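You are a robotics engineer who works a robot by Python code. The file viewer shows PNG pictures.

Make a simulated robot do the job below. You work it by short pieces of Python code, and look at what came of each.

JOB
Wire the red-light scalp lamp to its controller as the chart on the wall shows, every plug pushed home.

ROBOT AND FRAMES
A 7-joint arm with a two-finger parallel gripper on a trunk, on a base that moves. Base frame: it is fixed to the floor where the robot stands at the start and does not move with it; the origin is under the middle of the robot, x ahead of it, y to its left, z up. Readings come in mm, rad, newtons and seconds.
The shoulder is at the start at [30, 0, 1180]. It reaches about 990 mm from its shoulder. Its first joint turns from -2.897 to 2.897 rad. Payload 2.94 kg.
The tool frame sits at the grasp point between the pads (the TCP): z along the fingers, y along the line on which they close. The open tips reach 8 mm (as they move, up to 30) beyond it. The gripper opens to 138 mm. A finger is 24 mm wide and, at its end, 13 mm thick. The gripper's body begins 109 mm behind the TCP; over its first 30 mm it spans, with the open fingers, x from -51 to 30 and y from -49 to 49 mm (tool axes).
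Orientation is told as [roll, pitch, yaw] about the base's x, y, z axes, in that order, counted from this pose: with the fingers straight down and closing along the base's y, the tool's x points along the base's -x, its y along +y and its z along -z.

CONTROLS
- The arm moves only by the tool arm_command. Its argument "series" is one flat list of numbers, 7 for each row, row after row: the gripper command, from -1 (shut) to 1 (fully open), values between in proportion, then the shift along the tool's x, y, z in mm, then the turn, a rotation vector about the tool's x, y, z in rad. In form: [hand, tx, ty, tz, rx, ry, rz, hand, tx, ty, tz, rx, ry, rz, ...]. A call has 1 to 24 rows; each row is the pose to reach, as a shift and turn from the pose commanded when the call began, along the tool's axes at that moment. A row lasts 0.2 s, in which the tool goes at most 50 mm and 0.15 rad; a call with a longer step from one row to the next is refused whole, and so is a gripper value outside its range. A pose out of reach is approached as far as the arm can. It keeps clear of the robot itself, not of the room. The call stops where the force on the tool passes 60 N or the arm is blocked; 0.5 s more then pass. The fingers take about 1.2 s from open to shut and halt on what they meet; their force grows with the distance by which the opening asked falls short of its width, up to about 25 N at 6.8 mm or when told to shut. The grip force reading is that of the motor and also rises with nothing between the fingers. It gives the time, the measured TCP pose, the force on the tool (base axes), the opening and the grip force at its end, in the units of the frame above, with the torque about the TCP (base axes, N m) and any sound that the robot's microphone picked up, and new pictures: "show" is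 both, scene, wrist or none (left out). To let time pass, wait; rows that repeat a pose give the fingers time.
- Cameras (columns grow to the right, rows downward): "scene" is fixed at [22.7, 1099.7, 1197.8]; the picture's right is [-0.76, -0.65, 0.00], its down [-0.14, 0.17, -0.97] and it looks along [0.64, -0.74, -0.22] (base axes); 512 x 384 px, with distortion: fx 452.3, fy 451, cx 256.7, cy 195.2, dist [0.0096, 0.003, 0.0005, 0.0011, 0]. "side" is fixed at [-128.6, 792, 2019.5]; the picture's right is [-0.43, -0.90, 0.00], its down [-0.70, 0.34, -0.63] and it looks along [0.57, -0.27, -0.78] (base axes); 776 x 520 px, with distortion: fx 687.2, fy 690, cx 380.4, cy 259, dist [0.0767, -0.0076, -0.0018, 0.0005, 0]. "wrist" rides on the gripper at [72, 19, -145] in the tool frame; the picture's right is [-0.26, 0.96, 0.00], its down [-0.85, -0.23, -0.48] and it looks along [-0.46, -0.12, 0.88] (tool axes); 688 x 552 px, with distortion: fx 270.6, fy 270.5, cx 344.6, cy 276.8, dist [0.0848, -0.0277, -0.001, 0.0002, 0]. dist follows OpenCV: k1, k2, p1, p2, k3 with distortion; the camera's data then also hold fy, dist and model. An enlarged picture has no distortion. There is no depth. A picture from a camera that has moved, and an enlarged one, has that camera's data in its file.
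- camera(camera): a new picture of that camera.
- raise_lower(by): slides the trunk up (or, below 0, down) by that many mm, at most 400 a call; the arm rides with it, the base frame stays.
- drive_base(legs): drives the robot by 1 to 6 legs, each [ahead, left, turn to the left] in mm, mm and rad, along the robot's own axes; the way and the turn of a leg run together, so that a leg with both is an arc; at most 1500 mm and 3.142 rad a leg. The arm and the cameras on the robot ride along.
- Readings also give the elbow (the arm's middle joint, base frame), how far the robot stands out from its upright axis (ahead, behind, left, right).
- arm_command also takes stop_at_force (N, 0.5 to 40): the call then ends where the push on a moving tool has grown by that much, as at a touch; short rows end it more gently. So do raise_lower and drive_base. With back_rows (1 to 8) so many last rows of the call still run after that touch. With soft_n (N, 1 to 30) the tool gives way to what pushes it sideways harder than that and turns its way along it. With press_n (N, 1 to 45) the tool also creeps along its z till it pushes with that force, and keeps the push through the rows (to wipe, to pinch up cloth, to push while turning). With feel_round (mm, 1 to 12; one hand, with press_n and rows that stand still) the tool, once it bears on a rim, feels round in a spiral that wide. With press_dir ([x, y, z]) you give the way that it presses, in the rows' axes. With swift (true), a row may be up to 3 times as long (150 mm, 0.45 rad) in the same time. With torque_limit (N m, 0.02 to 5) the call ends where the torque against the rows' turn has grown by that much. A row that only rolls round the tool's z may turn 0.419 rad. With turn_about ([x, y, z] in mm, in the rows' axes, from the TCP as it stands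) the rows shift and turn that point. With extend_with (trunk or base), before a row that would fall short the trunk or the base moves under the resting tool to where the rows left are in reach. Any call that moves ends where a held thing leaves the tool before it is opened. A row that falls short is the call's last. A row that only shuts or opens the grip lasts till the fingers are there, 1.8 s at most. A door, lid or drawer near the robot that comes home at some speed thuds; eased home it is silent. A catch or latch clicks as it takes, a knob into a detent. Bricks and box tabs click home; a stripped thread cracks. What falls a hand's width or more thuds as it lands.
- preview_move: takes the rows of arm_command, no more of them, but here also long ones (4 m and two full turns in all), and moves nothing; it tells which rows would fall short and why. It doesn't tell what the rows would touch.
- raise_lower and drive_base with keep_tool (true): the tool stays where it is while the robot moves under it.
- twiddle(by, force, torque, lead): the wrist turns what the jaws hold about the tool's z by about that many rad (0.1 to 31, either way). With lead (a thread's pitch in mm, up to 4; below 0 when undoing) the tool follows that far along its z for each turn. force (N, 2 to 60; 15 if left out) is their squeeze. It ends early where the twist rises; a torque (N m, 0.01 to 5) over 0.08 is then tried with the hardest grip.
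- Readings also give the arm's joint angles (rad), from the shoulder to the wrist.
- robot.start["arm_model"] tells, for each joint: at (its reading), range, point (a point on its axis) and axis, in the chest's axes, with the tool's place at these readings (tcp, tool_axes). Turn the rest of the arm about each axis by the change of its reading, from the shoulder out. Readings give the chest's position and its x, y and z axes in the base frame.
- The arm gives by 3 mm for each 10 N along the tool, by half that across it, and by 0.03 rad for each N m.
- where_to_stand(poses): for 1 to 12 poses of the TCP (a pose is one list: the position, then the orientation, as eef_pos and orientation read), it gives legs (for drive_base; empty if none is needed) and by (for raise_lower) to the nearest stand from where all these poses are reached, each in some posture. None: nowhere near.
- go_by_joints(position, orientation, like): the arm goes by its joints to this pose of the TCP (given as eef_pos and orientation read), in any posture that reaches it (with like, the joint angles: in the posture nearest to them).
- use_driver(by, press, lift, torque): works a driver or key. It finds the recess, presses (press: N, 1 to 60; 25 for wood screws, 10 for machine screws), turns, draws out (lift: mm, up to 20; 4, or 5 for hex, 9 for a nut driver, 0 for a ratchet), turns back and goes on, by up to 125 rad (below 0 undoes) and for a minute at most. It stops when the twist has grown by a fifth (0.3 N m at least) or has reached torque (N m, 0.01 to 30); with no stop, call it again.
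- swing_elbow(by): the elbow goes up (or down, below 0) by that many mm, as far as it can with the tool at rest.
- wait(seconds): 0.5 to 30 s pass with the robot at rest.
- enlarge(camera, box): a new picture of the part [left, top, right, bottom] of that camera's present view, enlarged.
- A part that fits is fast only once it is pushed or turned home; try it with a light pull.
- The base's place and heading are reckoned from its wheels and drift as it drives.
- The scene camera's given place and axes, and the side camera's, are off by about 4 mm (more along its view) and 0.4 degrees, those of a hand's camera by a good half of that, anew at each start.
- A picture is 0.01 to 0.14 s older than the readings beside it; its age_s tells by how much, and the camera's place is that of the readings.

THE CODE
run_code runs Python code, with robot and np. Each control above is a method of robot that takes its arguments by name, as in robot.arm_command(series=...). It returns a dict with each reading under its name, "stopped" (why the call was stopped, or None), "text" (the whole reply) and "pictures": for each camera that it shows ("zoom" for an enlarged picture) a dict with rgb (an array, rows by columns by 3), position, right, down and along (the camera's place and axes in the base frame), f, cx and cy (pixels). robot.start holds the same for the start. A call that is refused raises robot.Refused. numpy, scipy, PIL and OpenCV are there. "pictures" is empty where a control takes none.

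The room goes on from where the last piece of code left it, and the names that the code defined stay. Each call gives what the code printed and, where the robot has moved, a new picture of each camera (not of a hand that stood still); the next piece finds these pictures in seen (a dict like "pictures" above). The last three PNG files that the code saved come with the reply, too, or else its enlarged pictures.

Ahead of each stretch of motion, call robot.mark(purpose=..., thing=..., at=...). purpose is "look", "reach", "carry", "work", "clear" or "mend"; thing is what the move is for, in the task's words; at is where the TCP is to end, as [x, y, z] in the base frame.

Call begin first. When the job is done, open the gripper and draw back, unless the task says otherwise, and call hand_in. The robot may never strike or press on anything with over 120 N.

Request:
begin()

```text
The code runs in /workdir/runs/start0.
time: 0.0
eef_pos: [382.6, 236.2, 1207.2]
orientation: [-0.001, -0.001, -0.001]
ft_force: [0.1, 0.3, -0.5]
ft_torque: [0.0, 0.02, 0.0]
width: 138.0
grasp_force: 0.0
joint angles: [0.12, 0.162, 0.798, 1.703, -0.119, 1.325, 0.7]
elbow: [112.2, 16.1, 1531.1]
trunk travel left (down, up): [-400.0, 54.0]
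robot x, y, heading: [2.8, 1.3, -0.002]
stands out: [434.0, 283.0, 328.0, 283.0]
chest position: [-0.2, -0.8, 1179.2]
chest axes: [[1.0, 0.0, 0.0], [0.0, 1.0, 0.0], [0.0, 0.0, 1.0]]
at 0 s; pictures: scene, wrist, side
```

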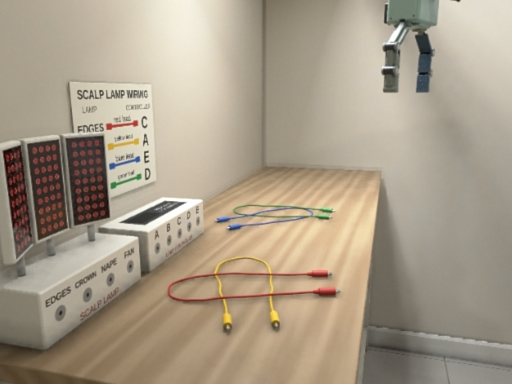

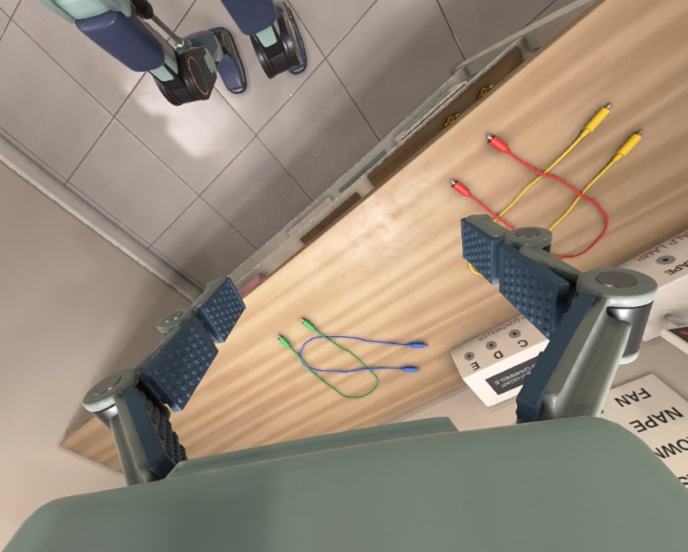

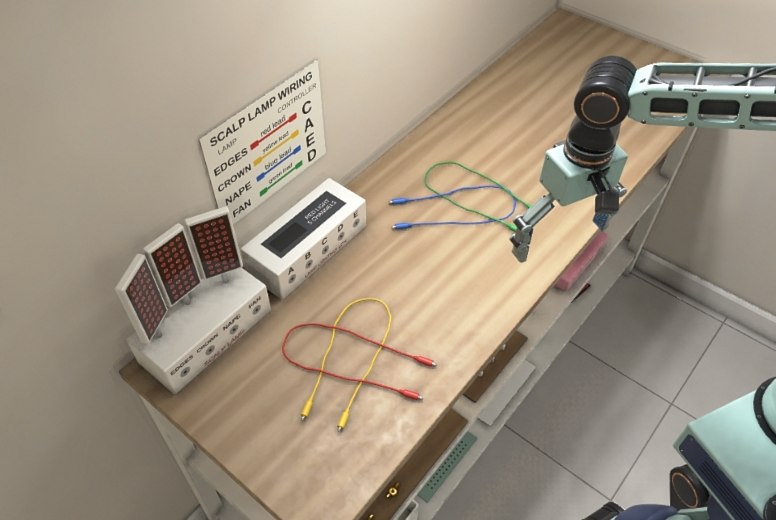

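```python
import numpy as np, cv2
from PIL import Image
print(robot.start.keys())
for k,v in robot.start.items():
    if k not in('pictures','text'): print(k,v)
for c,p in robot.start['pictures'].items():
    print(c,{k:(v if k!='rgb' else v.shape) for k,v in p.items()})
r=robot.enlarge(camera='side',box=[185,50,345,230])
r=robot.enlarge(camera='side',box=[230,165,380,305])
r=robot.enlarge(camera='side',box=[120,255,290,400])
```

```text
dict_keys(['stopped', 'text', 'time', 'eef_pos', 'orientation', 'ft_force', 'ft_torque', 'width', 'grasp_force', 'joint angles', 'elbow', 'trunk travel left (down, up)', 'robot x, y, heading', 'stands out', 'chest position', 'chest axes', 'pictures', 'arm_model'])
stopped None
time 0.0
eef_pos [382.6, 236.2, 1207.2]
orientation [-0.001, -0.001, -0.001]
ft_force [0.1, 0.3, -0.5]
ft_torque [0.0, 0.02, 0.0]
width 138.0
grasp_force 0.0
joint angles [0.12, 0.162, 0.798, 1.703, -0.119, 1.325, 0.7]
elbow [112.2, 16.1, 1531.1]
trunk travel left (down, up) [-400.0, 54.0]
robot x, y, heading [2.8, 1.3, -0.002]
stands out [434.0, 283.0, 328.0, 283.0]
chest position [-0.2, -0.8, 1179.2]
chest axes [[1.0, 0.0, 0.0], [0.0, 1.0, 0.0], [0.0, 0.0, 1.0]]
arm_model {'at': [0.12078, 0.16197, 0.79744, 1.70362, -0.11921, 1.32488, 0.69953], 'range': [[-2.86234, 2.86234], [-1.46608, 2.05949], [-2.56563, 2.56563], [0.03491, 2.56563], [-2.86234, 2.86234], [-2.00713, 2.00713], [-3.00197, 3.00197]], 'point': [[30.0, 0.0, -140.0], [30.0, 0.0, 0.0], [47.3, -2.1, 106.6], [114.0, 14.5, 351.4], [206.1, 86.6, 357.2], [382.8, 235.2, 299.5], [382.9, 235.2, 229.5]], 'axis': [[0.0, 0.0, -1.0], [0.1204, 0.9927, 0.0], [0.1601, -0.0194, 0.9869], [-0.6169, 0.7785, 0.1154], [0.7426, 0.6244, -0.2424], [-0.6435, 0.7654, 0.0001], [0.0007, 0.0007, -1.0]], 'slides': [False, False, False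, False, False, False, False], 'tcp': [383.0, 235.4, 27.5], 'tool_axes': [[-1.0, 0.0003, -0.0007], [0.0003, 1.0, 0.0007], [0.0007, 0.0007, -1.0]]}
scene {'position': array([  22.7, 1099.7, 1197.8]), 'right': array([-0.7578, -0.6525,  0.    ]), 'down': array([-0.1449,  0.1683, -0.975 ]), 'along': array([ 0.6362, -0.7388, -0.2221]), 'f': 452.3, 'cx': 256.7, 'cy': 195.2, 'fy': 451.0, 'dist': array([0.0096, 0.003 , 0.0005, 0.0011, 0.    ]), 'model': 'radial', 'age_s': 0.108, 'rgb': (384, 512, 3)}
wrist {'position': array([ 311.5,  254.8, 1353. ]), 'right': array([2.618e-01, 9.651e-01, 6.000e-04]), 'down': array([ 0.8491, -0.2306,  0.4752]), 'along': array([ 0.4589, -0.124 , -0.8799]), 'f': 270.6, 'cx': 344.6, 'cy': 276.8, 'fy': 270.5, 'dist': array([ 0.0848, -0.0277, -0.001 ,  0.0002,  0.    ]), 'model': 'radial', 'age_s': 0.031, 'rgb': (552, 688, 3)}
side {'position': array([-128.6,  792. , 2019.5]), 'right': array([-0.4341, -0.9009,  0.    ]), 'down': array([-0.7002,  0.3374, -0.6292]), 'along': array([ 0.5668, -0.2731, -0.7772]), 'f': 687.2, 'cx': 380.4, 'cy': 259.0, 'fy': 690.0, 'dist': array([ 0.0767, -0.0076, -0.0018,  0.0005,  0.    ]), 'model': 'radial', 'age_s': 0.105, 'rgb': (520, 776, 3)}
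at 0 s; pictures: 002_zoom.png, 003_zoom.png, 004_zoom.png
```

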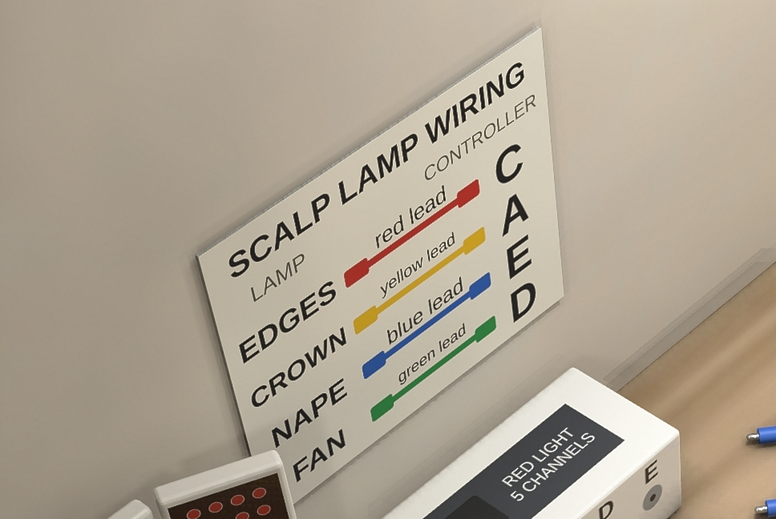

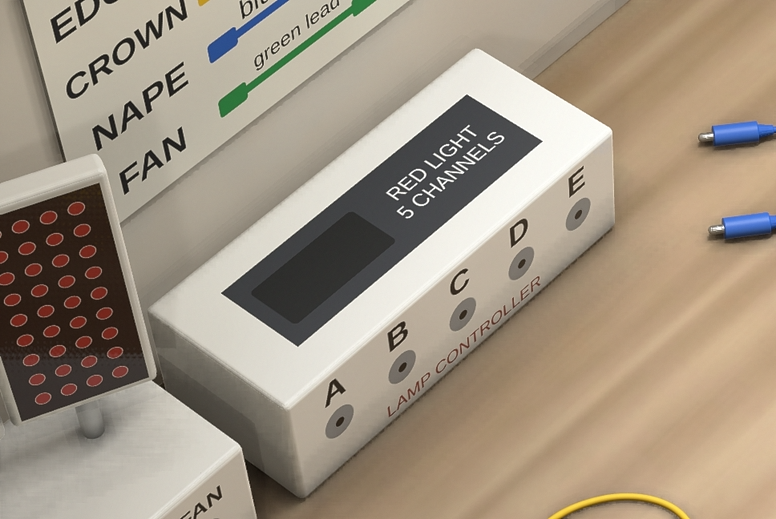

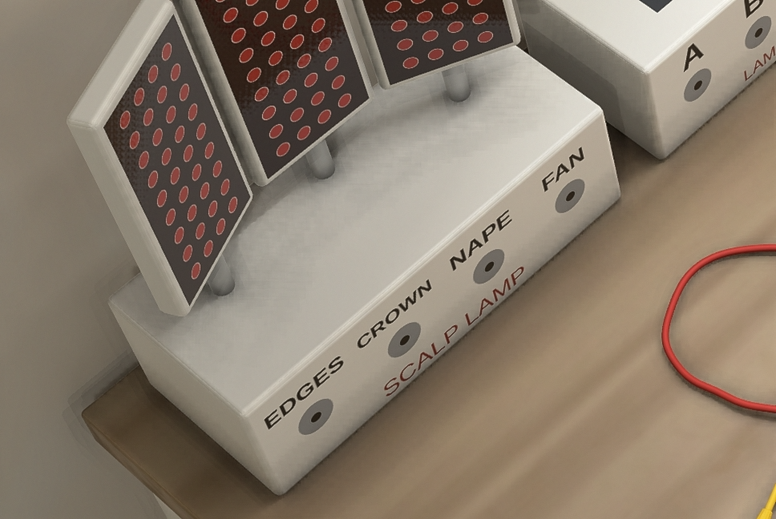

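```python
Z={}
def zoom(name,cam,box):
    r=robot.enlarge(camera=cam,box=box)
    p=r['pictures']['zoom']; Z[name]=p
    Image.fromarray(p['rgb']).save(name+'.png')
    return p
p=zoom('s_ry','side',[270,285,450,445])
print({k:(v if k!='rgb' else v.shape) for k,v in p.items()})
zoom('s_bg','side',[380,150,540,245])
zoom('c_ry','scene',[160,240,350,345])
```

```text
{'position': array([-128.6,  792. , 2019.5]), 'right': array([-0.4341, -0.9009,  0.    ]), 'down': array([-0.7002,  0.3374, -0.6292]), 'along': array([ 0.5668, -0.2731, -0.7772]), 'f': 2250.2, 'cx': 454.5, 'cy': -84.8, 'age_s': 0.105, 'rgb': (519, 776, 3)}
at 0 s; pictures: s_ry.png, s_bg.png, c_ry.png
```

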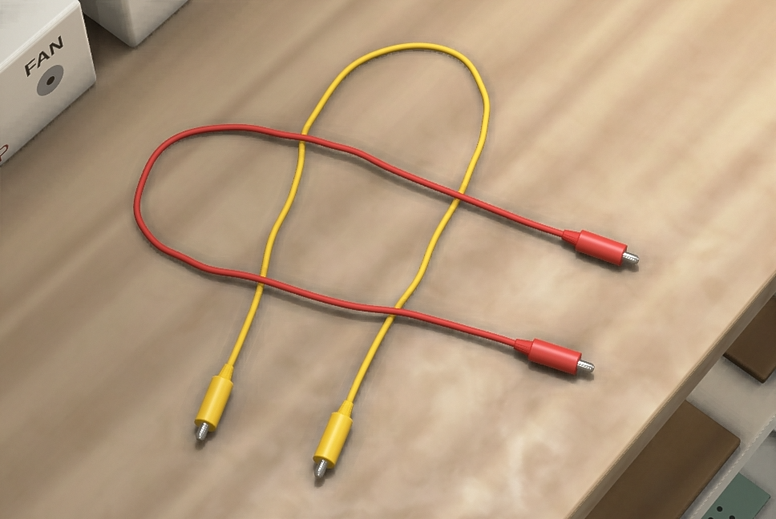

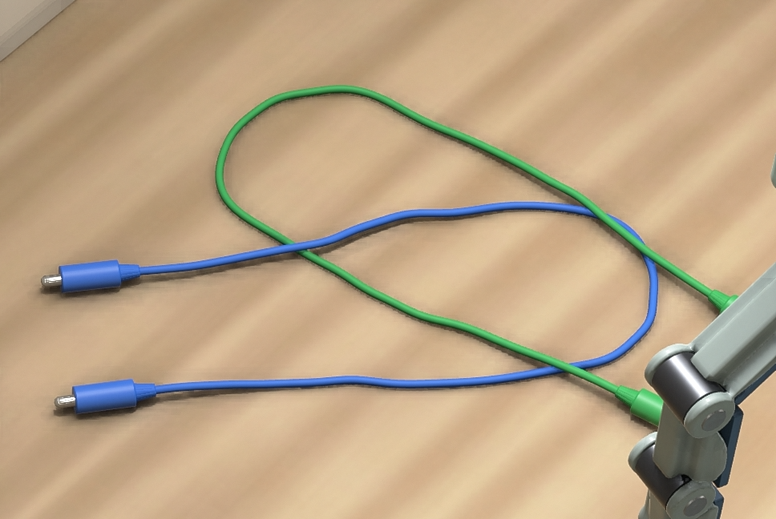

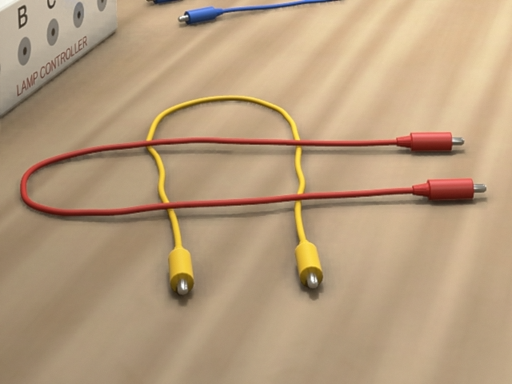

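```python
zoom('c_bg','scene',[205,185,345,245])
zoom('c_lamp','scene',[30,230,160,345])
zoom('c_ctl','scene',[130,190,215,275])
```

```text
at 0 s; pictures: c_bg.png, c_lamp.png, c_ctl.png
```

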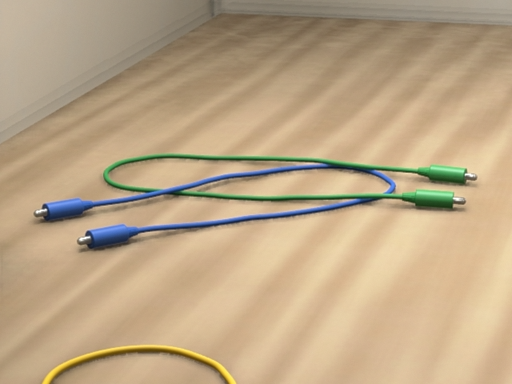

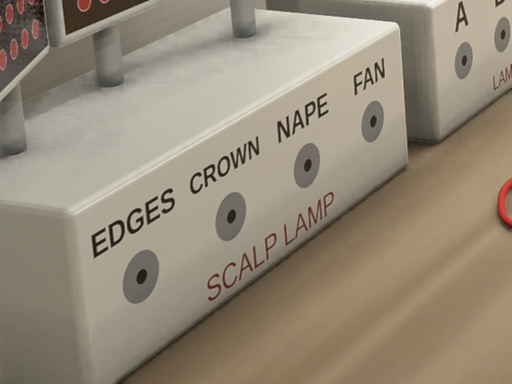

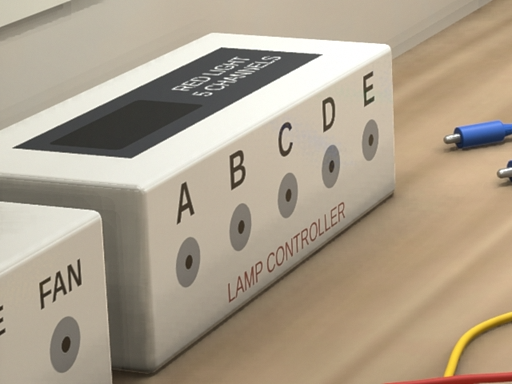

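```python
zoom('s_ctl','side',[230,165,380,305]); zoom('s_lamp','side',[120,255,290,400])
def ray(p,uv):
    u,v=uv
    if 'dist' in p and p['dist'] is not None:
        K=np.array([[p['f'],0,p['cx']],[0,p.get('fy',p['f']),p['cy']],[0,0,1]])
        x,y=cv2.undistortPoints(np.array([[[u,v]]],float),K,np.array(p['dist'],float))[0,0]
    else:
        x=(u-p['cx'])/p['f']; y=(v-p['cy'])/p['f']
    d=x*np.array(p['right'])+y*np.array(p['down'])+np.array(p['along'])
    return np.array(p['position'],float),d/np.linalg.norm(d)
def proj(p,X):
    X=np.atleast_2d(np.array(X,float))-np.array(p['position'])
    c=np.stack([X@np.array(p['right']),X@np.array(p['down']),X@np.array(p['along'])],1)
    K=np.array([[p['f'],0,p['cx']],[0,p.get('fy',p['f']),p['cy']],[0,0,1]])
    d=np.array(p['dist'],float) if 'dist' in p and p['dist'] is not None else np.zeros(5)
    return cv2.projectPoints(c,np.zeros(3),np.zeros(3),K,d)[0][:,0].squeeze()
def tri(*obs):
    A=np.zeros((3,3));b=np.zeros(3);rs=[]
    for p,uv in obs:
        o,d=ray(p,uv);M=np.eye(3)-np.outer(d,d);A+=M;b+=M@o;rs.append((o,M))
    X=np.linalg.solve(A,b)
    return X,[round(float(np.linalg.norm(M@(X-o))),1) for o,M in rs]
def onz(p,uv,z):
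    o,d=ray(p,uv);return o+d*(z-o[2])/d[2]
np.set_printoptions(precision=1,suppress=True)
def darkc(p,uv,r=7):
    g=p['rgb'].astype(float).mean(2);u,v=map(int,uv)
    w=g[v-r:v+r+1,u-r:u+r+1];t=(w.min()+np.percentile(w,80))/2
    m=np.clip(t-w,0,None);yy,xx=np.mgrid[v-r:v+r+1,u-r:u+r+1]
    return (float((m*xx).sum()/m.sum()),float((m*yy).sum()/m.sum()))
so={'EDGES':(('s_lamp',(316,416)),('c_lamp',(141,276))),'CROWN':(('s_lamp',(404,340)),('c_lamp',(231,216))),'NAPE':(('s_lamp',(489,266)),('c_lamp',(308,165))),'FAN':(('s_lamp',(570,196)),('c_lamp',(373,121))),
'A':(('s_ctl',(340,421)),('c_ctl',(188,262))),'B':(('s_ctl',(402,367)),('c_ctl',(241,227))),'C':(('s_ctl',(463,314)),('c_ctl',(288,195))),'D':(('s_ctl',(522,263)),('c_ctl',(331,166))),'E':(('s_ctl',(578,214)),('c_ctl',(371,140)))}
S={}
for k,o in so.items():
    ob=[(Z[n],darkc(Z[n],uv)) for n,uv in o]
    S[k],e=tri(*ob);print(k,S[k],e)
pl={'r1tip':(('s_ry',(638,260)),('c_ry',(464,141))),'r1back':(('s_ry',(564,235)),('c_ry',(397,142))),
'r2tip':(('s_ry',(593,368)),('c_ry',(486,188))),'r2back':(('s_ry',(515,344)),('c_ry',(413,190))),
'y1tip':(('s_ry',(200,439)),('c_ry',(183,290))),'y1back':(('s_ry',(230,365)),('c_ry',(179,247))),
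'y2tip':(('s_ry',(318,477)),('c_ry',(313,284))),'y2back':(('s_ry',(349,401)),('c_ry',(304,240))),
'b1tip':(('s_bg',(42,282)),('c_bg',(34,214))),'b1back':(('s_bg',(139,271)),('c_bg',(92,204))),
'b2tip':(('s_bg',(55,403)),('c_bg',(78,241))),'b2back':(('s_bg',(155,389)),('c_bg',(138,230))),
'g1back':(('s_bg',(711,295)),('c_bg',(418,171))),'g2back':(('s_bg',(618,391)),('c_bg',(403,196)))}
P={}
for k,o in pl.items():
    P[k],e=tri(*[(Z[n],uv) for n,uv in o]);print(k,P[k],e)
for nm,o in {'lamp top FL':(('s_lamp',(246,414)),('c_lamp',(72,212))),'lamp top FR':(('s_lamp',(601,108)),('c_lamp',(398,24))),'lamp bot FR':(('s_lamp',(620,197)),('c_lamp',(408,169))),'ctl top FL':(('s_ctl',(289,408)),('c_ctl',(143,189))),'ctl top FR':(('s_ctl',(612,130)),('c_ctl',(390,45))),'ctl bot FL':(('s_ctl',(304,497)),('c_ctl',(153,374))),'ctl bot FR':(('s_ctl',(614,228)),('c_ctl',(394,195)))}.items():
    print(nm,*tri(*[(Z[n],uv) for n,uv in o]))
```

```text
EDGES [606.8 838.7 897.2] [1.0, 1.0]
CROWN [631.8 784.1 897.2] [1.2, 1.2]
NAPE [656.8 729.6 897.1] [1.3, 1.3]
FAN [681.7 675.  897.1] [1.4, 1.4]
A [723.5 584.  896.9] [1.5, 1.5]
B [744.2 538.5 897. ] [1.5, 1.5]
C [765. 493. 897.] [1.6, 1.6]
D [785.7 447.6 897.1] [1.7, 1.7]
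E [806.4 402.2 897.1] [1.8, 1.8]
r1tip [433.9 402.5 864.2] [1.6, 1.6]
r1back [468.3 433.9 863.9] [1.9, 1.9]
r2tip [383.1 459.1 864. ] [1.4, 1.4]
r2back [416.1 492.5 864.3] [1.7, 1.7]
y1tip [439.3 677.  864.6] [1.7, 1.7]
y1back [473.9 644.8 865.4] [1.7, 1.7]
y2tip [390.3 626.9 864.7] [1.9, 1.9]
y2back [423.8 593.1 866.3] [1.7, 1.7]
b1tip [860.1 296.5 863.4] [2.3, 2.3]
b1back [845.5 251.7 864.2] [1.9, 1.9]
b2tip [787.6 325.2 864.3] [2.0, 2.0]
b2back [774.5 279.5 864.5] [1.5, 1.5]
g1back [714.1  14.7 864.7] [2.4, 2.4]
g2back [680.2  87.8 865.7] [2.0, 2.0]
lamp top FL [595.5 867.8 940. ] [1.3, 1.3]
lamp top FR [698.4 644.9 940. ] [1.2, 1.2]
lamp bot FR [698.1 644.8 855.4] [0.8, 0.8]
ctl top FL [711.6 613.3 939.6] [2.0, 2.0]
ctl top FR [821.5 372.5 940.9] [2.0, 2.0]
ctl bot FL [712.7 613.4 856.7] [1.3, 1.3]
ctl bot FR [820.8 373.1 856.3] [2.1, 2.1]
at 0 s; pictures: s_ctl.png, s_lamp.png
```

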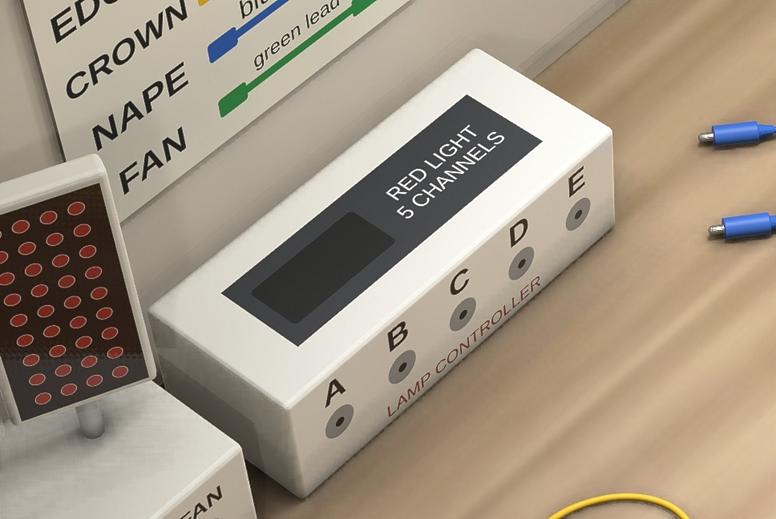

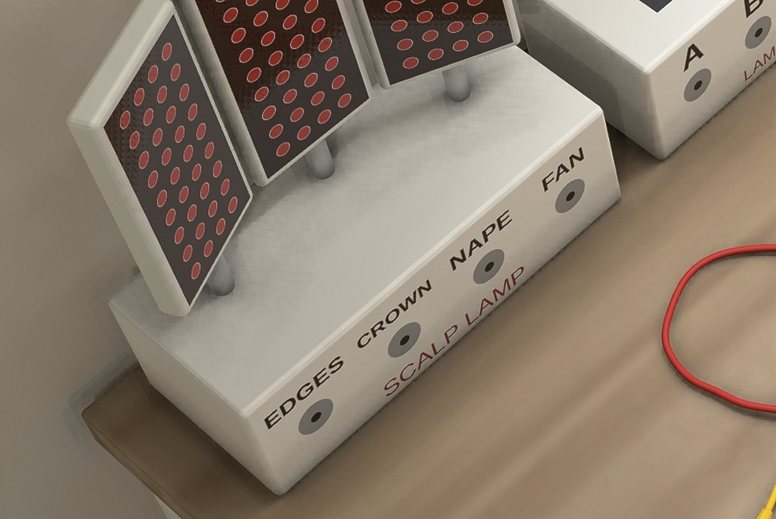

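```python
zoom('s_pan','side',[105,195,275,360]); zoom('c_pan','scene',[0,120,170,290]); 
zoom('s_plug','side',[395,345,445,410])
```

```text
at 0 s; pictures: s_pan.png, c_pan.png, s_plug.png
```

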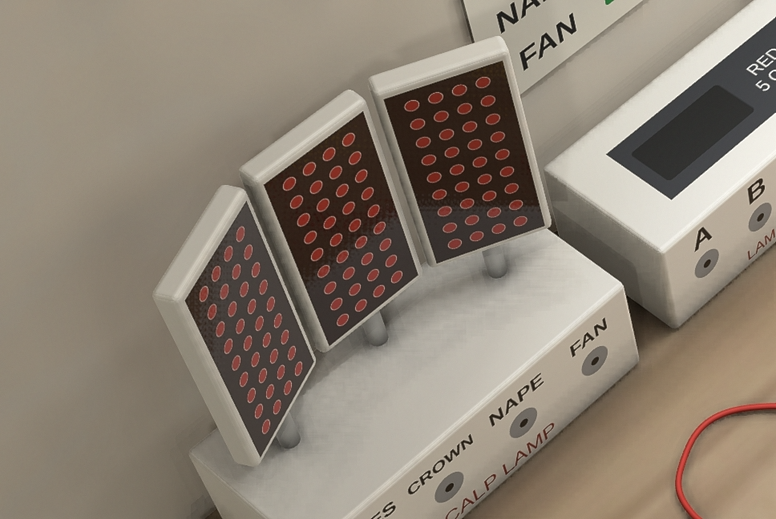

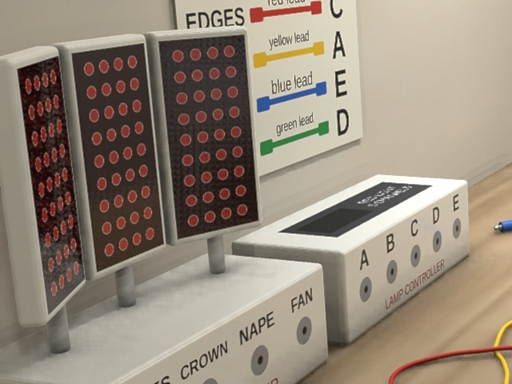

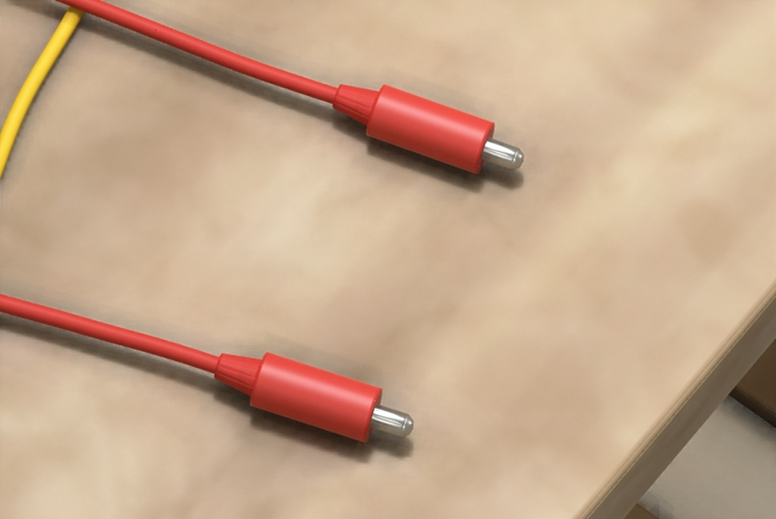

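```python
zoom('w_bg','wrist',[265,300,435,410]); zoom('w_ry','wrist',[435,90,655,270]); zoom('c_hand','scene',[350,0,480,100])
```

```text
at 0 s; pictures: w_bg.png, w_ry.png, c_hand.png
```

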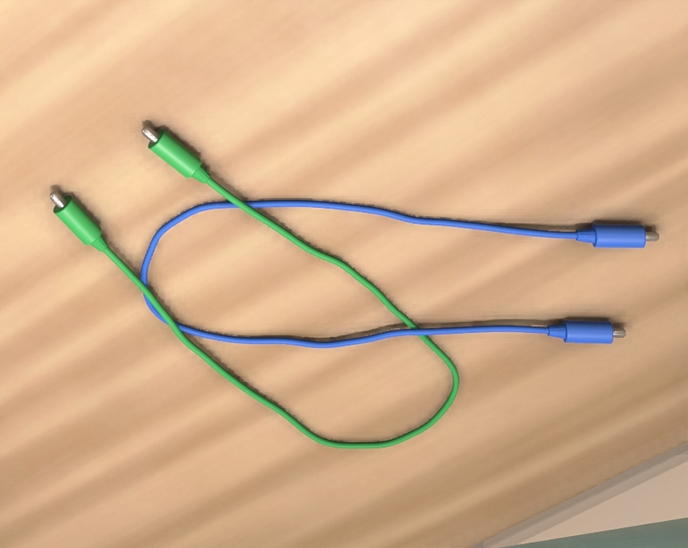

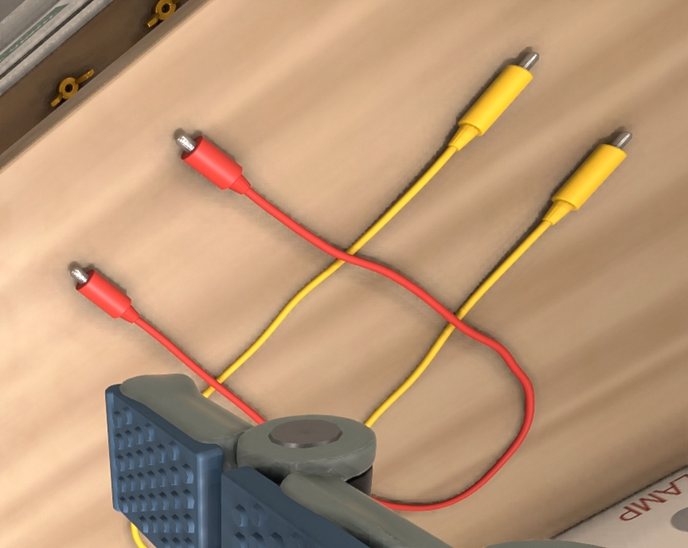

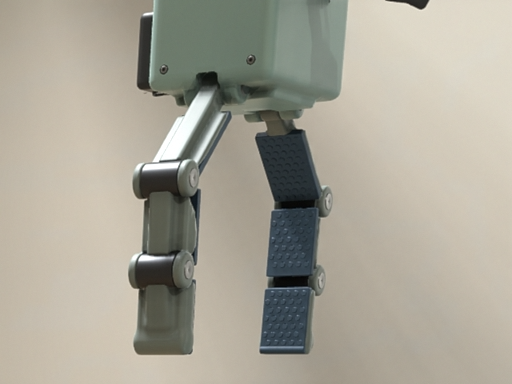

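```python
a=np.array([S[k] for k in S]);dd=a[-1]-a[0];U=dd/np.linalg.norm(dd);U[2]=0;U/=np.linalg.norm(U);N=np.array([-U[1],U[0],0]);ZZ=np.array([0,0,1.])
PSI=np.arctan2(N[1],N[0]);print(np.degrees(PSI))
def T(X): X=np.array(X);return np.array([X@N,X@U,X[2]])
def B(n,u,z): return n*N+u*U+z*ZZ
for k in S: print(k,T(S[k]))
for k in P: print(k,T(P[k]))
for nm,o in {'pan R top':(('s_pan',(503,40)),('c_pan',(246,31))),'pan R bot':(('s_pan',(550,226)),('c_pan',(260,224))),'pan L top':(('s_pan',(178,302)),('c_pan',(17,68))),'pan L bot':(('s_pan',(258,462)),('c_pan',(47,322)))}.items():
    X,e=tri(*[(Z[n],uv) for n,uv in o]);print(nm,T(X),e)
sd=robot.start['pictures']['side'];sc=robot.start['pictures']['scene'];wr=robot.start['pictures']['wrist']
for uv in [(352,505),(450,403),(600,232),(697,60),(120,372),(283,519),(558,9)]: print('edge',uv,T(onz(sd,uv,856)))
print('edge',T(onz(Z['s_plug'],(575,516),856)),T(onz(Z['s_plug'],(775,283),856)))
# plug size
for uv in [(524,160),(486,147),(374,110),(335,95),(414,425),(375,414),(257,380),(217,366),(384,85),(366,134)]: print(uv,T(onz(Z['s_plug'],uv,863.5)))
def clen(n,pts,z=859): 
    X=np.array([T(onz(Z[n],p,z)) for p in pts]);return np.linalg.norm(np.diff(X,axis=0),axis=1).sum(),X[:,:2].round().tolist()
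print('red',clen('s_ry',[(564,235),(460,197),(355,152),(300,137),(235,127),(185,133),(152,160),(137,205),(155,243),(205,268),(262,281),(350,306),(410,313),(515,344)]))
print('yel',clen('s_ry',[(230,365),(260,290),(272,235),(296,185),(305,130),(345,72),(410,45),(465,60),(487,105),(465,185),(430,250),(400,305),(349,401)]))
print('blue',clen('s_bg',[(139,271),(230,260),(320,243),(410,214),(520,205),(600,213),(645,255),(653,310),(615,355),(520,377),(420,383),(350,380),(155,389)]))
print('green',clen('s_bg',[(711,295),(640,245),(570,190),(440,128),(350,90),(280,98),(232,135),(220,185),(250,220),(310,257),(420,315),(480,333),(618,391)]))
for nm,o in {'g1tip':(('w_bg',(54,189)),('c_bg',(477,178))),'g2tip':(('w_bg',(144,123)),('c_bg',(466,201))),'g1back':(('w_bg',(104,248)),('c_bg',(418,171))),'g2back':(('w_bg',(207,180)),('c_bg',(403,196))),'b1tip':(('w_bg',(626,333)),('c_bg',(34,214))),'r1tip':(('w_ry',(73,265)),('c_ry',(464,141)))}.items():
    X,e=tri(*[(Z[n],uv) for n,uv in o]);print(nm,T(X),e)
    if nm in('g1tip','g2tip'):P[nm]=X
```

```text
24.56678945821433
EDGES [ 900.6 -510.5  897.2]
CROWN [ 900.6 -450.5  897.2]
NAPE [ 900.7 -390.4  897.1]
FAN [ 900.6 -330.5  897.1]
A [ 900.8 -230.3  896.9]
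B [ 900.7 -180.4  897. ]
C [ 900.7 -130.3  897. ]
D [900.7 -80.4 897.1]
E [900.6 -30.5 897.1]
r1tip [ 561.9 -185.7  864.2]
r1back [ 606.3 -200.   863.9]
r2tip [ 539.4 -258.3  864. ]
r2back [ 583.2 -274.9  864.3]
y1tip [ 681.  -433.   864.6]
y1back [ 699.1 -389.4  865.4]
y2tip [ 615.6 -407.8  864.7]
y2back [ 632.  -363.2  866.3]
b1tip [905.5  88.  863.4]
b1back [873.6 122.6 864.2]
b2tip [851.5  31.7 864.3]
b2back [820.6  67.8 864.5]
g1back [655.5 283.5 864.7]
g2back [655.2 202.9 865.7]
pan R top [ 955.5 -301.6 1127.5] [0.6, 0.6]
pan R bot [ 948.2 -308.6  973.7] [1.9, 1.9]
pan L top [ 947.7 -530.5 1126.4] [0.6, 0.6]
pan L bot [ 948.2 -530.   973.9] [0.4, 0.4]
edge (352, 505) [ 512.4 -487.2  856. ]
edge (450, 403) [ 495.5 -230.4  856. ]
edge (600, 232) [486.3 322.8 856. ]
edge (697, 60) [ 590.8 1049.2  856. ]
edge (120, 372) [1019.1 -578.3  856. ]
edge (283, 519) [ 585.5 -576.9  856. ]
edge (558, 9) [1018.6 1034.6  856. ]
edge [ 497.  -249.2  856. ] [ 496.5 -170.4  856. ]
(524, 160) [ 559.8 -185.4  863.5]
(486, 147) [ 568.9 -188.4  863.5]
(374, 110) [ 595.8 -197.4  863.5]
(335, 95) [ 605.6 -200.1  863.5]
(414, 425) [ 537.4 -257.8  863.5]
(375, 414) [ 546.1 -261.3  863.5]
(257, 380) [ 572.5 -271.9  863.5]
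(217, 366) [ 581.9 -275.   863.5]
(384, 85) [ 598.2 -190.4  863.5]
(366, 134) [ 593.2 -203.9  863.5]
red (np.float64(559.8080036668341), [[606.0, -198.0], [670.0, -217.0], [740.0, -233.0], [774.0, -247.0], [809.0, -267.0], [830.0, -290.0], [832.0, -317.0], [816.0, -345.0], [789.0, -357.0], [755.0, -351.0], [723.0, -335.0], [672.0, -315.0], [643.0, -296.0], [583.0, -273.0]])
yel (np.float64(551.1264899319559), [[700.0, -387.0], [720.0, -341.0], [740.0, -309.0], [752.0, -274.0], [775.0, -241.0], [784.0, -192.0], [767.0, -151.0], [732.0, -137.0], [700.0, -155.0], [673.0, -209.0], [661.0, -257.0], [650.0, -296.0], [633.0, -361.0]])
blue (np.float64(556.867215753946), [[875.0, 127.0], [845.0, 160.0], [819.0, 197.0], [797.0, 241.0], [759.0, 280.0], [726.0, 300.0], [694.0, 290.0], [671.0, 262.0], [669.0, 226.0], [696.0, 186.0], [729.0, 154.0], [755.0, 134.0], [822.0, 72.0]])
green (np.float64(554.5194467370555), [[655.0, 288.0], [699.0, 295.0], [746.0, 304.0], [820.0, 300.0], [871.0, 293.0], [894.0, 266.0], [897.0, 229.0], [880.0, 198.0], [854.0, 188.0], [817.0, 186.0], [754.0, 189.0], [726.0, 198.0], [656.0, 208.0]])
g1tip [609.8 278.1 864.2] [0.9, 0.9]
g2tip [609.4 206.4 864.6] [1.3, 1.3]
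g1back [658.3 287.4 864.4] [0.1, 0.1]
g2back [657.9 205.6 865.9] [0.5, 0.5]
b1tip [909.5  89.1 865. ] [1.8, 1.8]
r1tip [ 562.5 -190.6  866.5] [0.5, 0.5]
at 0 s; pictures: none, as the robot has not moved
```

```python
from scipy.spatial.transform import Rotation as Rot, Slerp
from scipy.optimize import least_squares
AM=robot.start['arm_model'];R0=np.diag([-1.,1,-1])
def Rori(o): return Rot.from_euler('xyz',o).as_matrix()@R0
def oriR(R): return Rot.from_matrix(R@R0.T).as_euler('xyz')
def Rgr(yaw,tilt): return Rori([0,-tilt,yaw])
def fk(q):
    R=np.eye(3);t=np.zeros(3);el=None
    for i in range(7):
        ax=np.array(AM['axis'][i]);ax=ax/np.linalg.norm(ax);p=np.array(AM['point'][i])
        if i==3: el=R@p+t
        Ri=Rot.from_rotvec(ax*(q[i]-AM['at'][i])).as_matrix()
        t=R@(p-Ri@p)+t;R=R@Ri
    return R@np.array(AM['tcp'])+t,R@np.array(AM['tool_axes']).T,el
def ik(p,R,q0):
    def f(q):
        a,b,el=fk(q)
        w=a-272*b[:,2]-np.array([30,0,0]);h=np.array([-w[1],w[0],0]);h/=np.linalg.norm(h)
        return np.r_[a-p,300*Rot.from_matrix(b@R.T).as_rotvec(),0.05*((el-np.array([30,0,0]))@h)]
    s=least_squares(f,q0);return s.x,np.linalg.norm(s.fun[:6])
TILT=np.radians(15)
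picks={'r1':(583,-193,-162),'r2':(560,-266,-159),'r2b':(560,-266,201),'y1':(690,-412,112),'y2':(623,-386,110),'b1':(890,105,47),'b2':(836,50,49),'g1':(633,283,-191),'g1b':(633,283,169),'g2':(633,205,-179)}
def test(nb,ub,names,tilt=TILT):
    for k in names:
        if k in picks: n,u,y=picks[k];z=863
        else: n,u,z=T(S[k]);n-=14;y=0
        y=np.radians(y);R=Rgr(y,tilt);p=np.array([n-nb,-(u-ub),z-1179])-26*R[:,2]
        az=np.arctan2(p[1],p[0]-30)
        q,e=ik(p,R,[-az,0.8,0,1.2,0,1.1,az-y]);print(k,np.round(q,2).tolist(),round(e,1),'wrist dist',round(np.linalg.norm(p-272*R[:,2]-[30,0,0])))
print('stand 1');test(185,-280,['r1','r2','r2b','y1','y2','EDGES','CROWN','A','C'])
print('stand 2');test(185,-90,['r2b','b1','b2','g1','g1b','g2','NAPE','FAN','D','E'])
for uv in [(240,92),(298,72),(185,103),(215,28)]: print(onz(wr,uv,0))
```

```text
stand 1
r1 [0.14, 0.66, 0.0, 1.98, -0.17, 0.74, 2.82] 0.0 wrist dist 447
r2 [-0.03, 0.62, 0.0, 2.08, -0.13, 0.69, 2.92] 0.0 wrist dist 418
r2b [-0.03, 0.62, 0.0, 2.08, -0.13, 0.69, -3.36] 0.0 wrist dist 418
y1 [-0.12, 0.77, 0.0, 1.75, 0.38, 0.73, -2.13] 0.0 wrist dist 508
y2 [-0.08, 0.65, 0.0, 2.02, 0.46, 0.6, -2.24] 0.0 wrist dist 437
EDGES [-0.37, 1.01, 0.0, 1.12, -0.13, 0.77, 0.46] 0.0 wrist dist 638
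CROWN [-0.28, 0.95, 0.0, 1.23, -0.11, 0.7, 0.35] 0.0 wrist dist 618
A [0.08, 0.9, 0.0, 1.35, 0.04, 0.63, -0.11] 0.0 wrist dist 597
C [0.25, 0.94, 0.0, 1.26, 0.1, 0.69, -0.32] 0.0 wrist dist 613
stand 2
r2b [-0.45, 0.69, 0.0, 1.91, 0.03, 0.8, -3.08] 0.0 wrist dist 465
b1 [0.38, 1.18, 0.0, 0.88, 0.29, 1.01, -1.35] 0.0 wrist dist 672
b2 [0.33, 0.97, 0.0, 1.31, 0.34, 0.79, -1.42] 0.0 wrist dist 605
g1 [0.67, 1.04, 0.0, 1.18, -0.13, 1.17, 2.73] 0.0 wrist dist 628
g1b [0.67, 1.04, 0.0, 1.18, -0.13, 1.17, -3.55] 0.0 wrist dist 628
g2 [0.54, 0.9, 0.0, 1.45, -0.16, 1.01, 2.69] 0.0 wrist dist 576
NAPE [-0.47, 1.11, 0.0, 0.92, -0.15, 0.88, 0.55] 0.0 wrist dist 666
FAN [-0.38, 1.02, 0.0, 1.1, -0.14, 0.78, 0.47] 0.0 wrist dist 641
D [0.02, 0.89, 0.0, 1.36, 0.01, 0.63, -0.02] 0.0 wrist dist 595
E [0.1, 0.9, 0.0, 1.35, 0.04, 0.64, -0.13] 0.0 wrist dist 597
[  89.6 -121.4    0. ]
[ 88.3 126.6   0. ]
[  69.7 -353.3    0. ]
[-104.4 -122.8    0. ]
at 0 s; pictures: none, as the robot has not moved
```

```python
robot.mark(purpose='reach',thing='red lead plug',at=[451,418,890])
r=robot.drive_base(legs=[[0,0,float(PSI+0.002)],[172,320,0]])
print(r['text'])
```

```text
time: 4.7
eef_pos: [273.4, 740.9, 1208.2]
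orientation: [-0.001, 0.001, 0.428]
ft_force: [-0.2, 0.1, 0.3]
ft_torque: [0.02, 0.02, -0.02]
width: 138.0
grasp_force: 0.0
joint angles: [0.12, 0.162, 0.798, 1.703, -0.12, 1.326, 0.7]
elbow: [122.9, 427.1, 1532.6]
trunk travel left (down, up): [-400.0, 54.0]
robot x, y, heading: [20.3, 364.4, 0.428]
stands out: [434.0, 283.0, 328.0, 283.0]
chest position: [24.0, 366.4, 1180.8]
chest axes: [[0.9092, 0.4163, 0.0002], [-0.4163, 0.9092, 0.0004], [0.0, -0.0004, 1.0]]
at 5 s; pictures: scene, wrist, side
```

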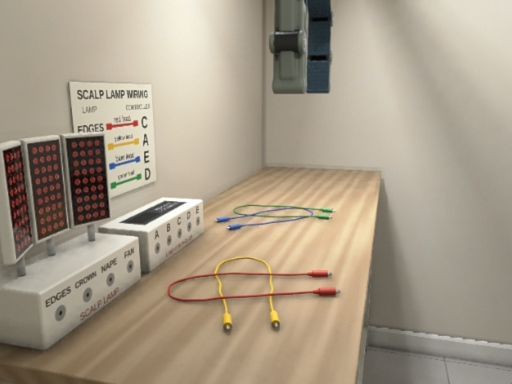

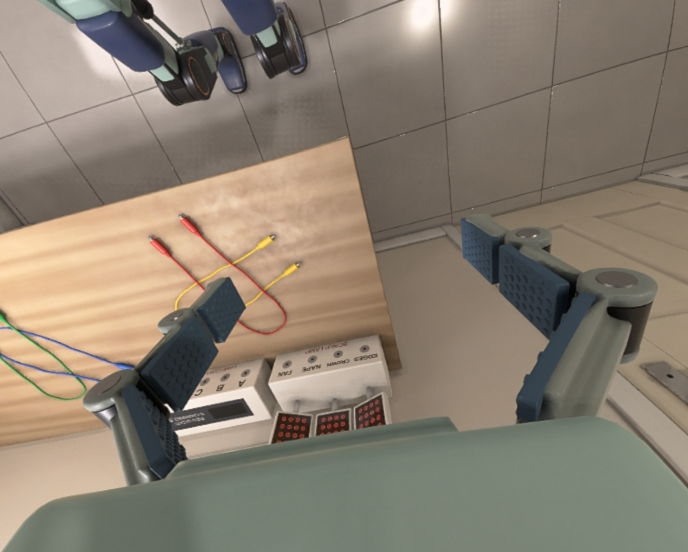

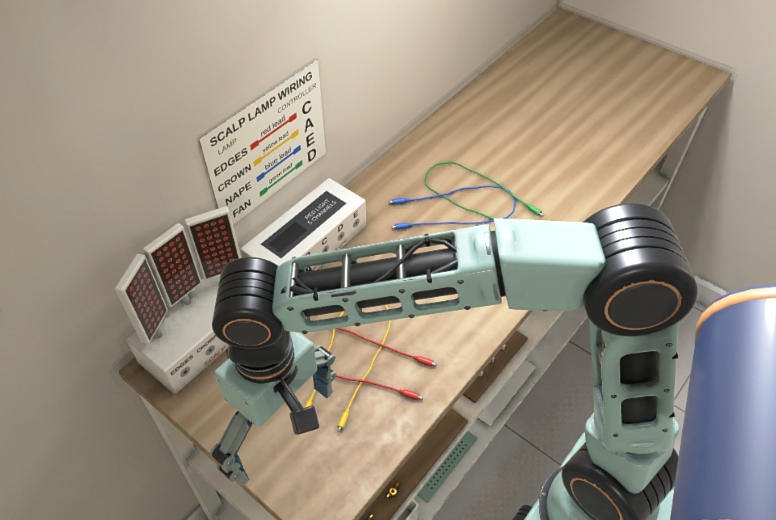

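```python
last=r
zoom('w1_lamp','wrist',[270,315,390,405]); zoom('w1_ctl','wrist',[170,340,285,430]); zoom('w1_pl','wrist',[135,185,315,300])
W1=seen['wrist']
for k in S: print(k,proj(Z['w1_lamp'],S[k]),proj(Z['w1_ctl'],S[k]))
for k in ['r1tip','r1back','r2tip','r2back','y1tip','y1back','y2tip','y2back']: print(k,proj(Z['w1_pl'],P[k]))
```

```text
EDGES [534.4 191.3] [1162.7   40.4]
CROWN [384.6 222. ] [1002.    73.4]
NAPE [238.3 252. ] [844.9 105.6]
FAN [ 95.6 281.2] [691.8 136.8]
A [-135.1  328.5] [444.2 187.7]
B [-247.   351.4] [324.2 212.2]
C [-356.9  374. ] [206.3 236.5]
D [-464.6  396.1] [ 90.6 260.2]
E [-570.3  417.7] [-22.7 283.4]
r1tip [ 47.9 245.8]
r1back [126.1 320.7]
r2tip [158.3 161. ]
r2back [238.6 240.1]
y1tip [622.3 341.5]
y1back [553.6 393.5]
y2tip [525.3 233.2]
y2back [451.5 288.6]
at 5 s; pictures: w1_lamp.png, w1_ctl.png, w1_pl.png
```

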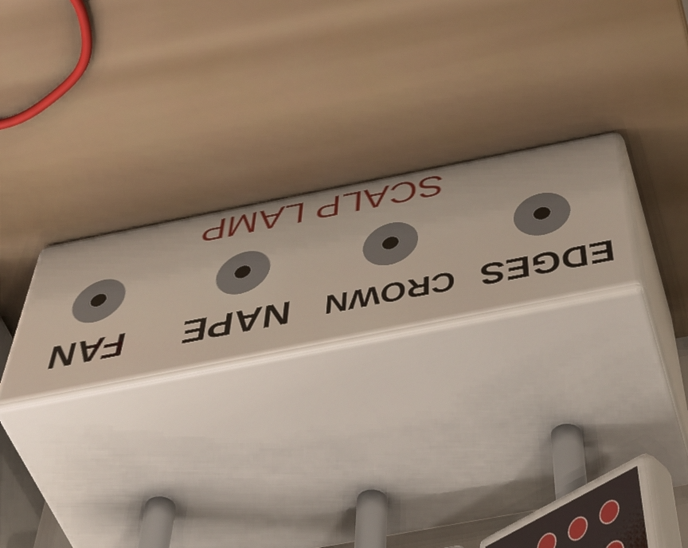

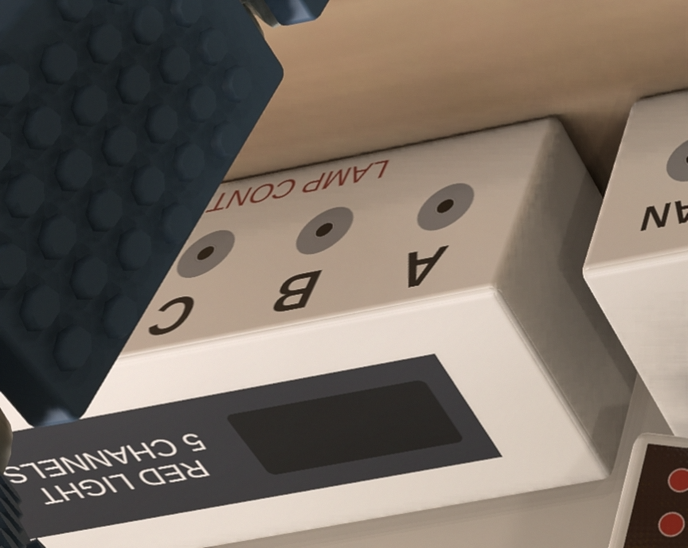

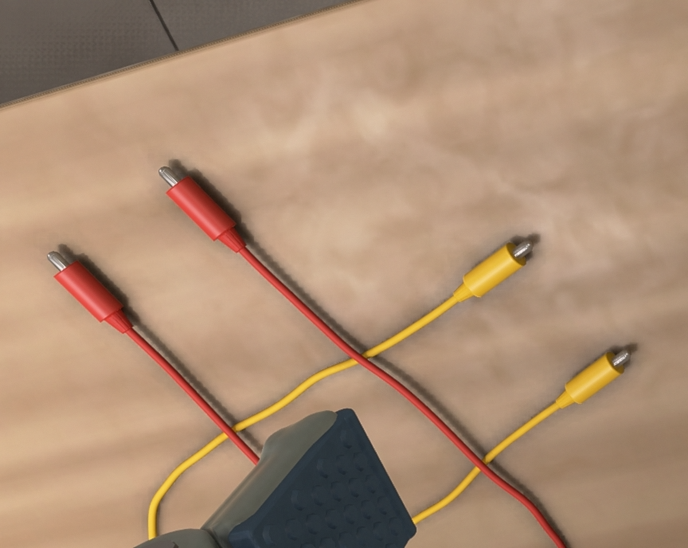

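```python
from scipy import ndimage as ndi
from PIL import ImageDraw
def cmask(p,col):
    h=cv2.cvtColor(cv2.GaussianBlur(p['rgb'],(0,0),0.7),cv2.COLOR_RGB2HSV).astype(int);H,Sa,V=h[...,0],h[...,1],h[...,2]
    if col=='r': m=((H<6)|(H>170))&(Sa>105)&(V>45)
    if col=='y': m=(H>=18)&(H<34)&(Sa>140)&(V>60)
    if col=='b': m=(H>=104)&(H<125)&(Sa>115)&(V>85)
    if col=='g': m=(H>=45)&(H<80)&(Sa>85)&(V>35)
    return ndi.binary_fill_holes(ndi.binary_closing(m,iterations=1)) if False else ndi.binary_closing(m,iterations=1)
DIM=dict(L=14.,R=7.2)
def axv(yaw,pit): return np.array([np.cos(yaw)*np.cos(pit),np.sin(yaw)*np.cos(pit),np.sin(pit)])
def circ(c,a,r,n=48):
    e1=np.cross(a,ZZ);e1/=np.linalg.norm(e1);e2=np.cross(a,e1);t=np.linspace(0,2*np.pi,n,endpoint=False)
    return c+r*(np.cos(t)[:,None]*e1+np.sin(t)[:,None]*e2)
def silh(p,c,a,L=None,R=None):
    """fixed number of silhouette points of the plug body: 2 sides, front arc, rear arc"""
    L=L or DIM['L'];R=R or DIM['R']
    v=np.array(p['position'])-c;vp=v-(v@a)*a;d=np.linalg.norm(vp);e1=vp/d;e2=np.cross(a,e1);al=np.arccos(R/d)
    s=np.linspace(-L+1,L-1,12)[:,None];pts=[]
    for sg in(1,-1): pts.append(c+s*a+R*(np.cos(al)*e1+sg*np.sin(al)*e2))
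    for end in (1,-1):
        facing=(v@a)*end>L
        t=np.linspace(al,2*np.pi-al,16) if facing else np.linspace(-al,al,16)
        pts.append(c+end*L*a+R*(np.cos(t)[:,None]*e1+np.sin(t)[:,None]*e2))
    X=np.vstack(pts)
    # weights: drop points hidden by or merging with pin / relief
    lat=np.abs((X-c)@e2);sa=(X-c)@a;w=np.ones(len(X))
    w[(sa<-L+.5)&(lat<5.3)]=0
    if (v@a)>L: w[(sa>L-.5)]=0
    else: w[(sa>L-.5)&(lat<0)]=0
    if (v@a)>L:
        t=np.linspace(-al,al,16);X[24:40]=c+L*a+R*(np.cos(t)[:,None]*e1+np.sin(t)[:,None]*e2)
        w[24:40]=0
    return X,w
def sdf(m): return ndi.distance_transform_edt(~m)-ndi.distance_transform_edt(m)+np.where(m,.5,-.5)
def samp(D,uv): return ndi.map_coordinates(D,[uv[:,1],uv[:,0]],order=1,mode='nearest')
def draw_plug(im,p,c,a,colr=(0,255,255)):
    d=ImageDraw.Draw(im);L,R=DIM['L'],DIM['R']
    for parts in [[(L,R),(-L,R)],[(L,2.8),(L+7.5,2.8),(L+9.5,1.)],[(-L,4.6),(-L-10,2.8)]]:
        uv=proj(p,np.vstack([circ(c+s*a,a,r) for s,r in parts]));h=cv2.convexHull(uv.astype(np.float32))[:,0]
        d.line([tuple(x) for x in h]+[tuple(h[0])],fill=colr,width=1)
def fitplug(ps,col,c0,yaw0,zfix=None,dims=False,pit=False):
    Ds=[sdf(cmask(p,col)) for p in ps]
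    def un(x):
        c=x[:3].copy()
        if zfix is not None:c[2]=zfix
        return c,axv(x[3],x[4] if pit else 0),(x[5] if dims else None),(x[6] if dims else None)
    x=np.r_[c0,yaw0,0,DIM['L'],DIM['R']]
    for fs in (3,0.5):
        ws=[silh(p,*un(x))[1] for p in ps]
        def f(x):
            c,a,L,R=un(x);o=[]
            for p,D,w in zip(ps,Ds,ws):
                X,_=silh(p,c,a,L,R);o.append(w*samp(D,proj(p,X))*np.linalg.norm(c-p['position'])/p['f'])
            return np.concatenate(o+[1e-4*(x-x0)])
        x0=x.copy();s=least_squares(f,x,loss='soft_l1',f_scale=fs*.3,x_scale=[1,1,1,.05,.05,1,1]);x=s.x
    c,a,L,R=un(x);return c,a,L,R,float(np.median(np.abs(s.fun[:-7][s.fun[:-7]!=0])))
def yawof(a): return np.arctan2(a[1],a[0])
for k in ['r1','r2']:
    a0=P[k+'tip']-P[k+'back'];c0=(P[k+'tip']+P[k+'back'])/2
    for n in ['s_plug','w1_pl']:
        c,a,L,R,e=fitplug([Z[n]],'r',c0,yawof(a0),zfix=863.5,dims=True);print(k,n,T(c),np.degrees(yawof(a)-PSI),L,R,e)
        im=Image.fromarray(Z[n]['rgb']);draw_plug(im,Z[n],c,a);im.save('o_'+n+'.png')
```

```text
r1 s_plug [ 582.6 -195.   863.5] -162.77743559968698 6.829606563947386 4.487317923853586 0.07027741012574976
r1 w1_pl [ 593.1 -183.4  863.5] -161.66183690539904 6.7008773146674585 -2.2376338577871916e-05 0.011072919340865626
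r2 s_plug [ 560.  -266.6  863.5] -160.29652857166636 13.345275584273677 6.3336311729051005 0.023703117163340025
r2 w1_pl [ 563.4 -264.7  863.5] -160.1521019201856 12.911908727997144 6.447889563516589 0.1406132616629564
at 5 s; pictures: o_s_plug.png, o_w1_pl.png
```

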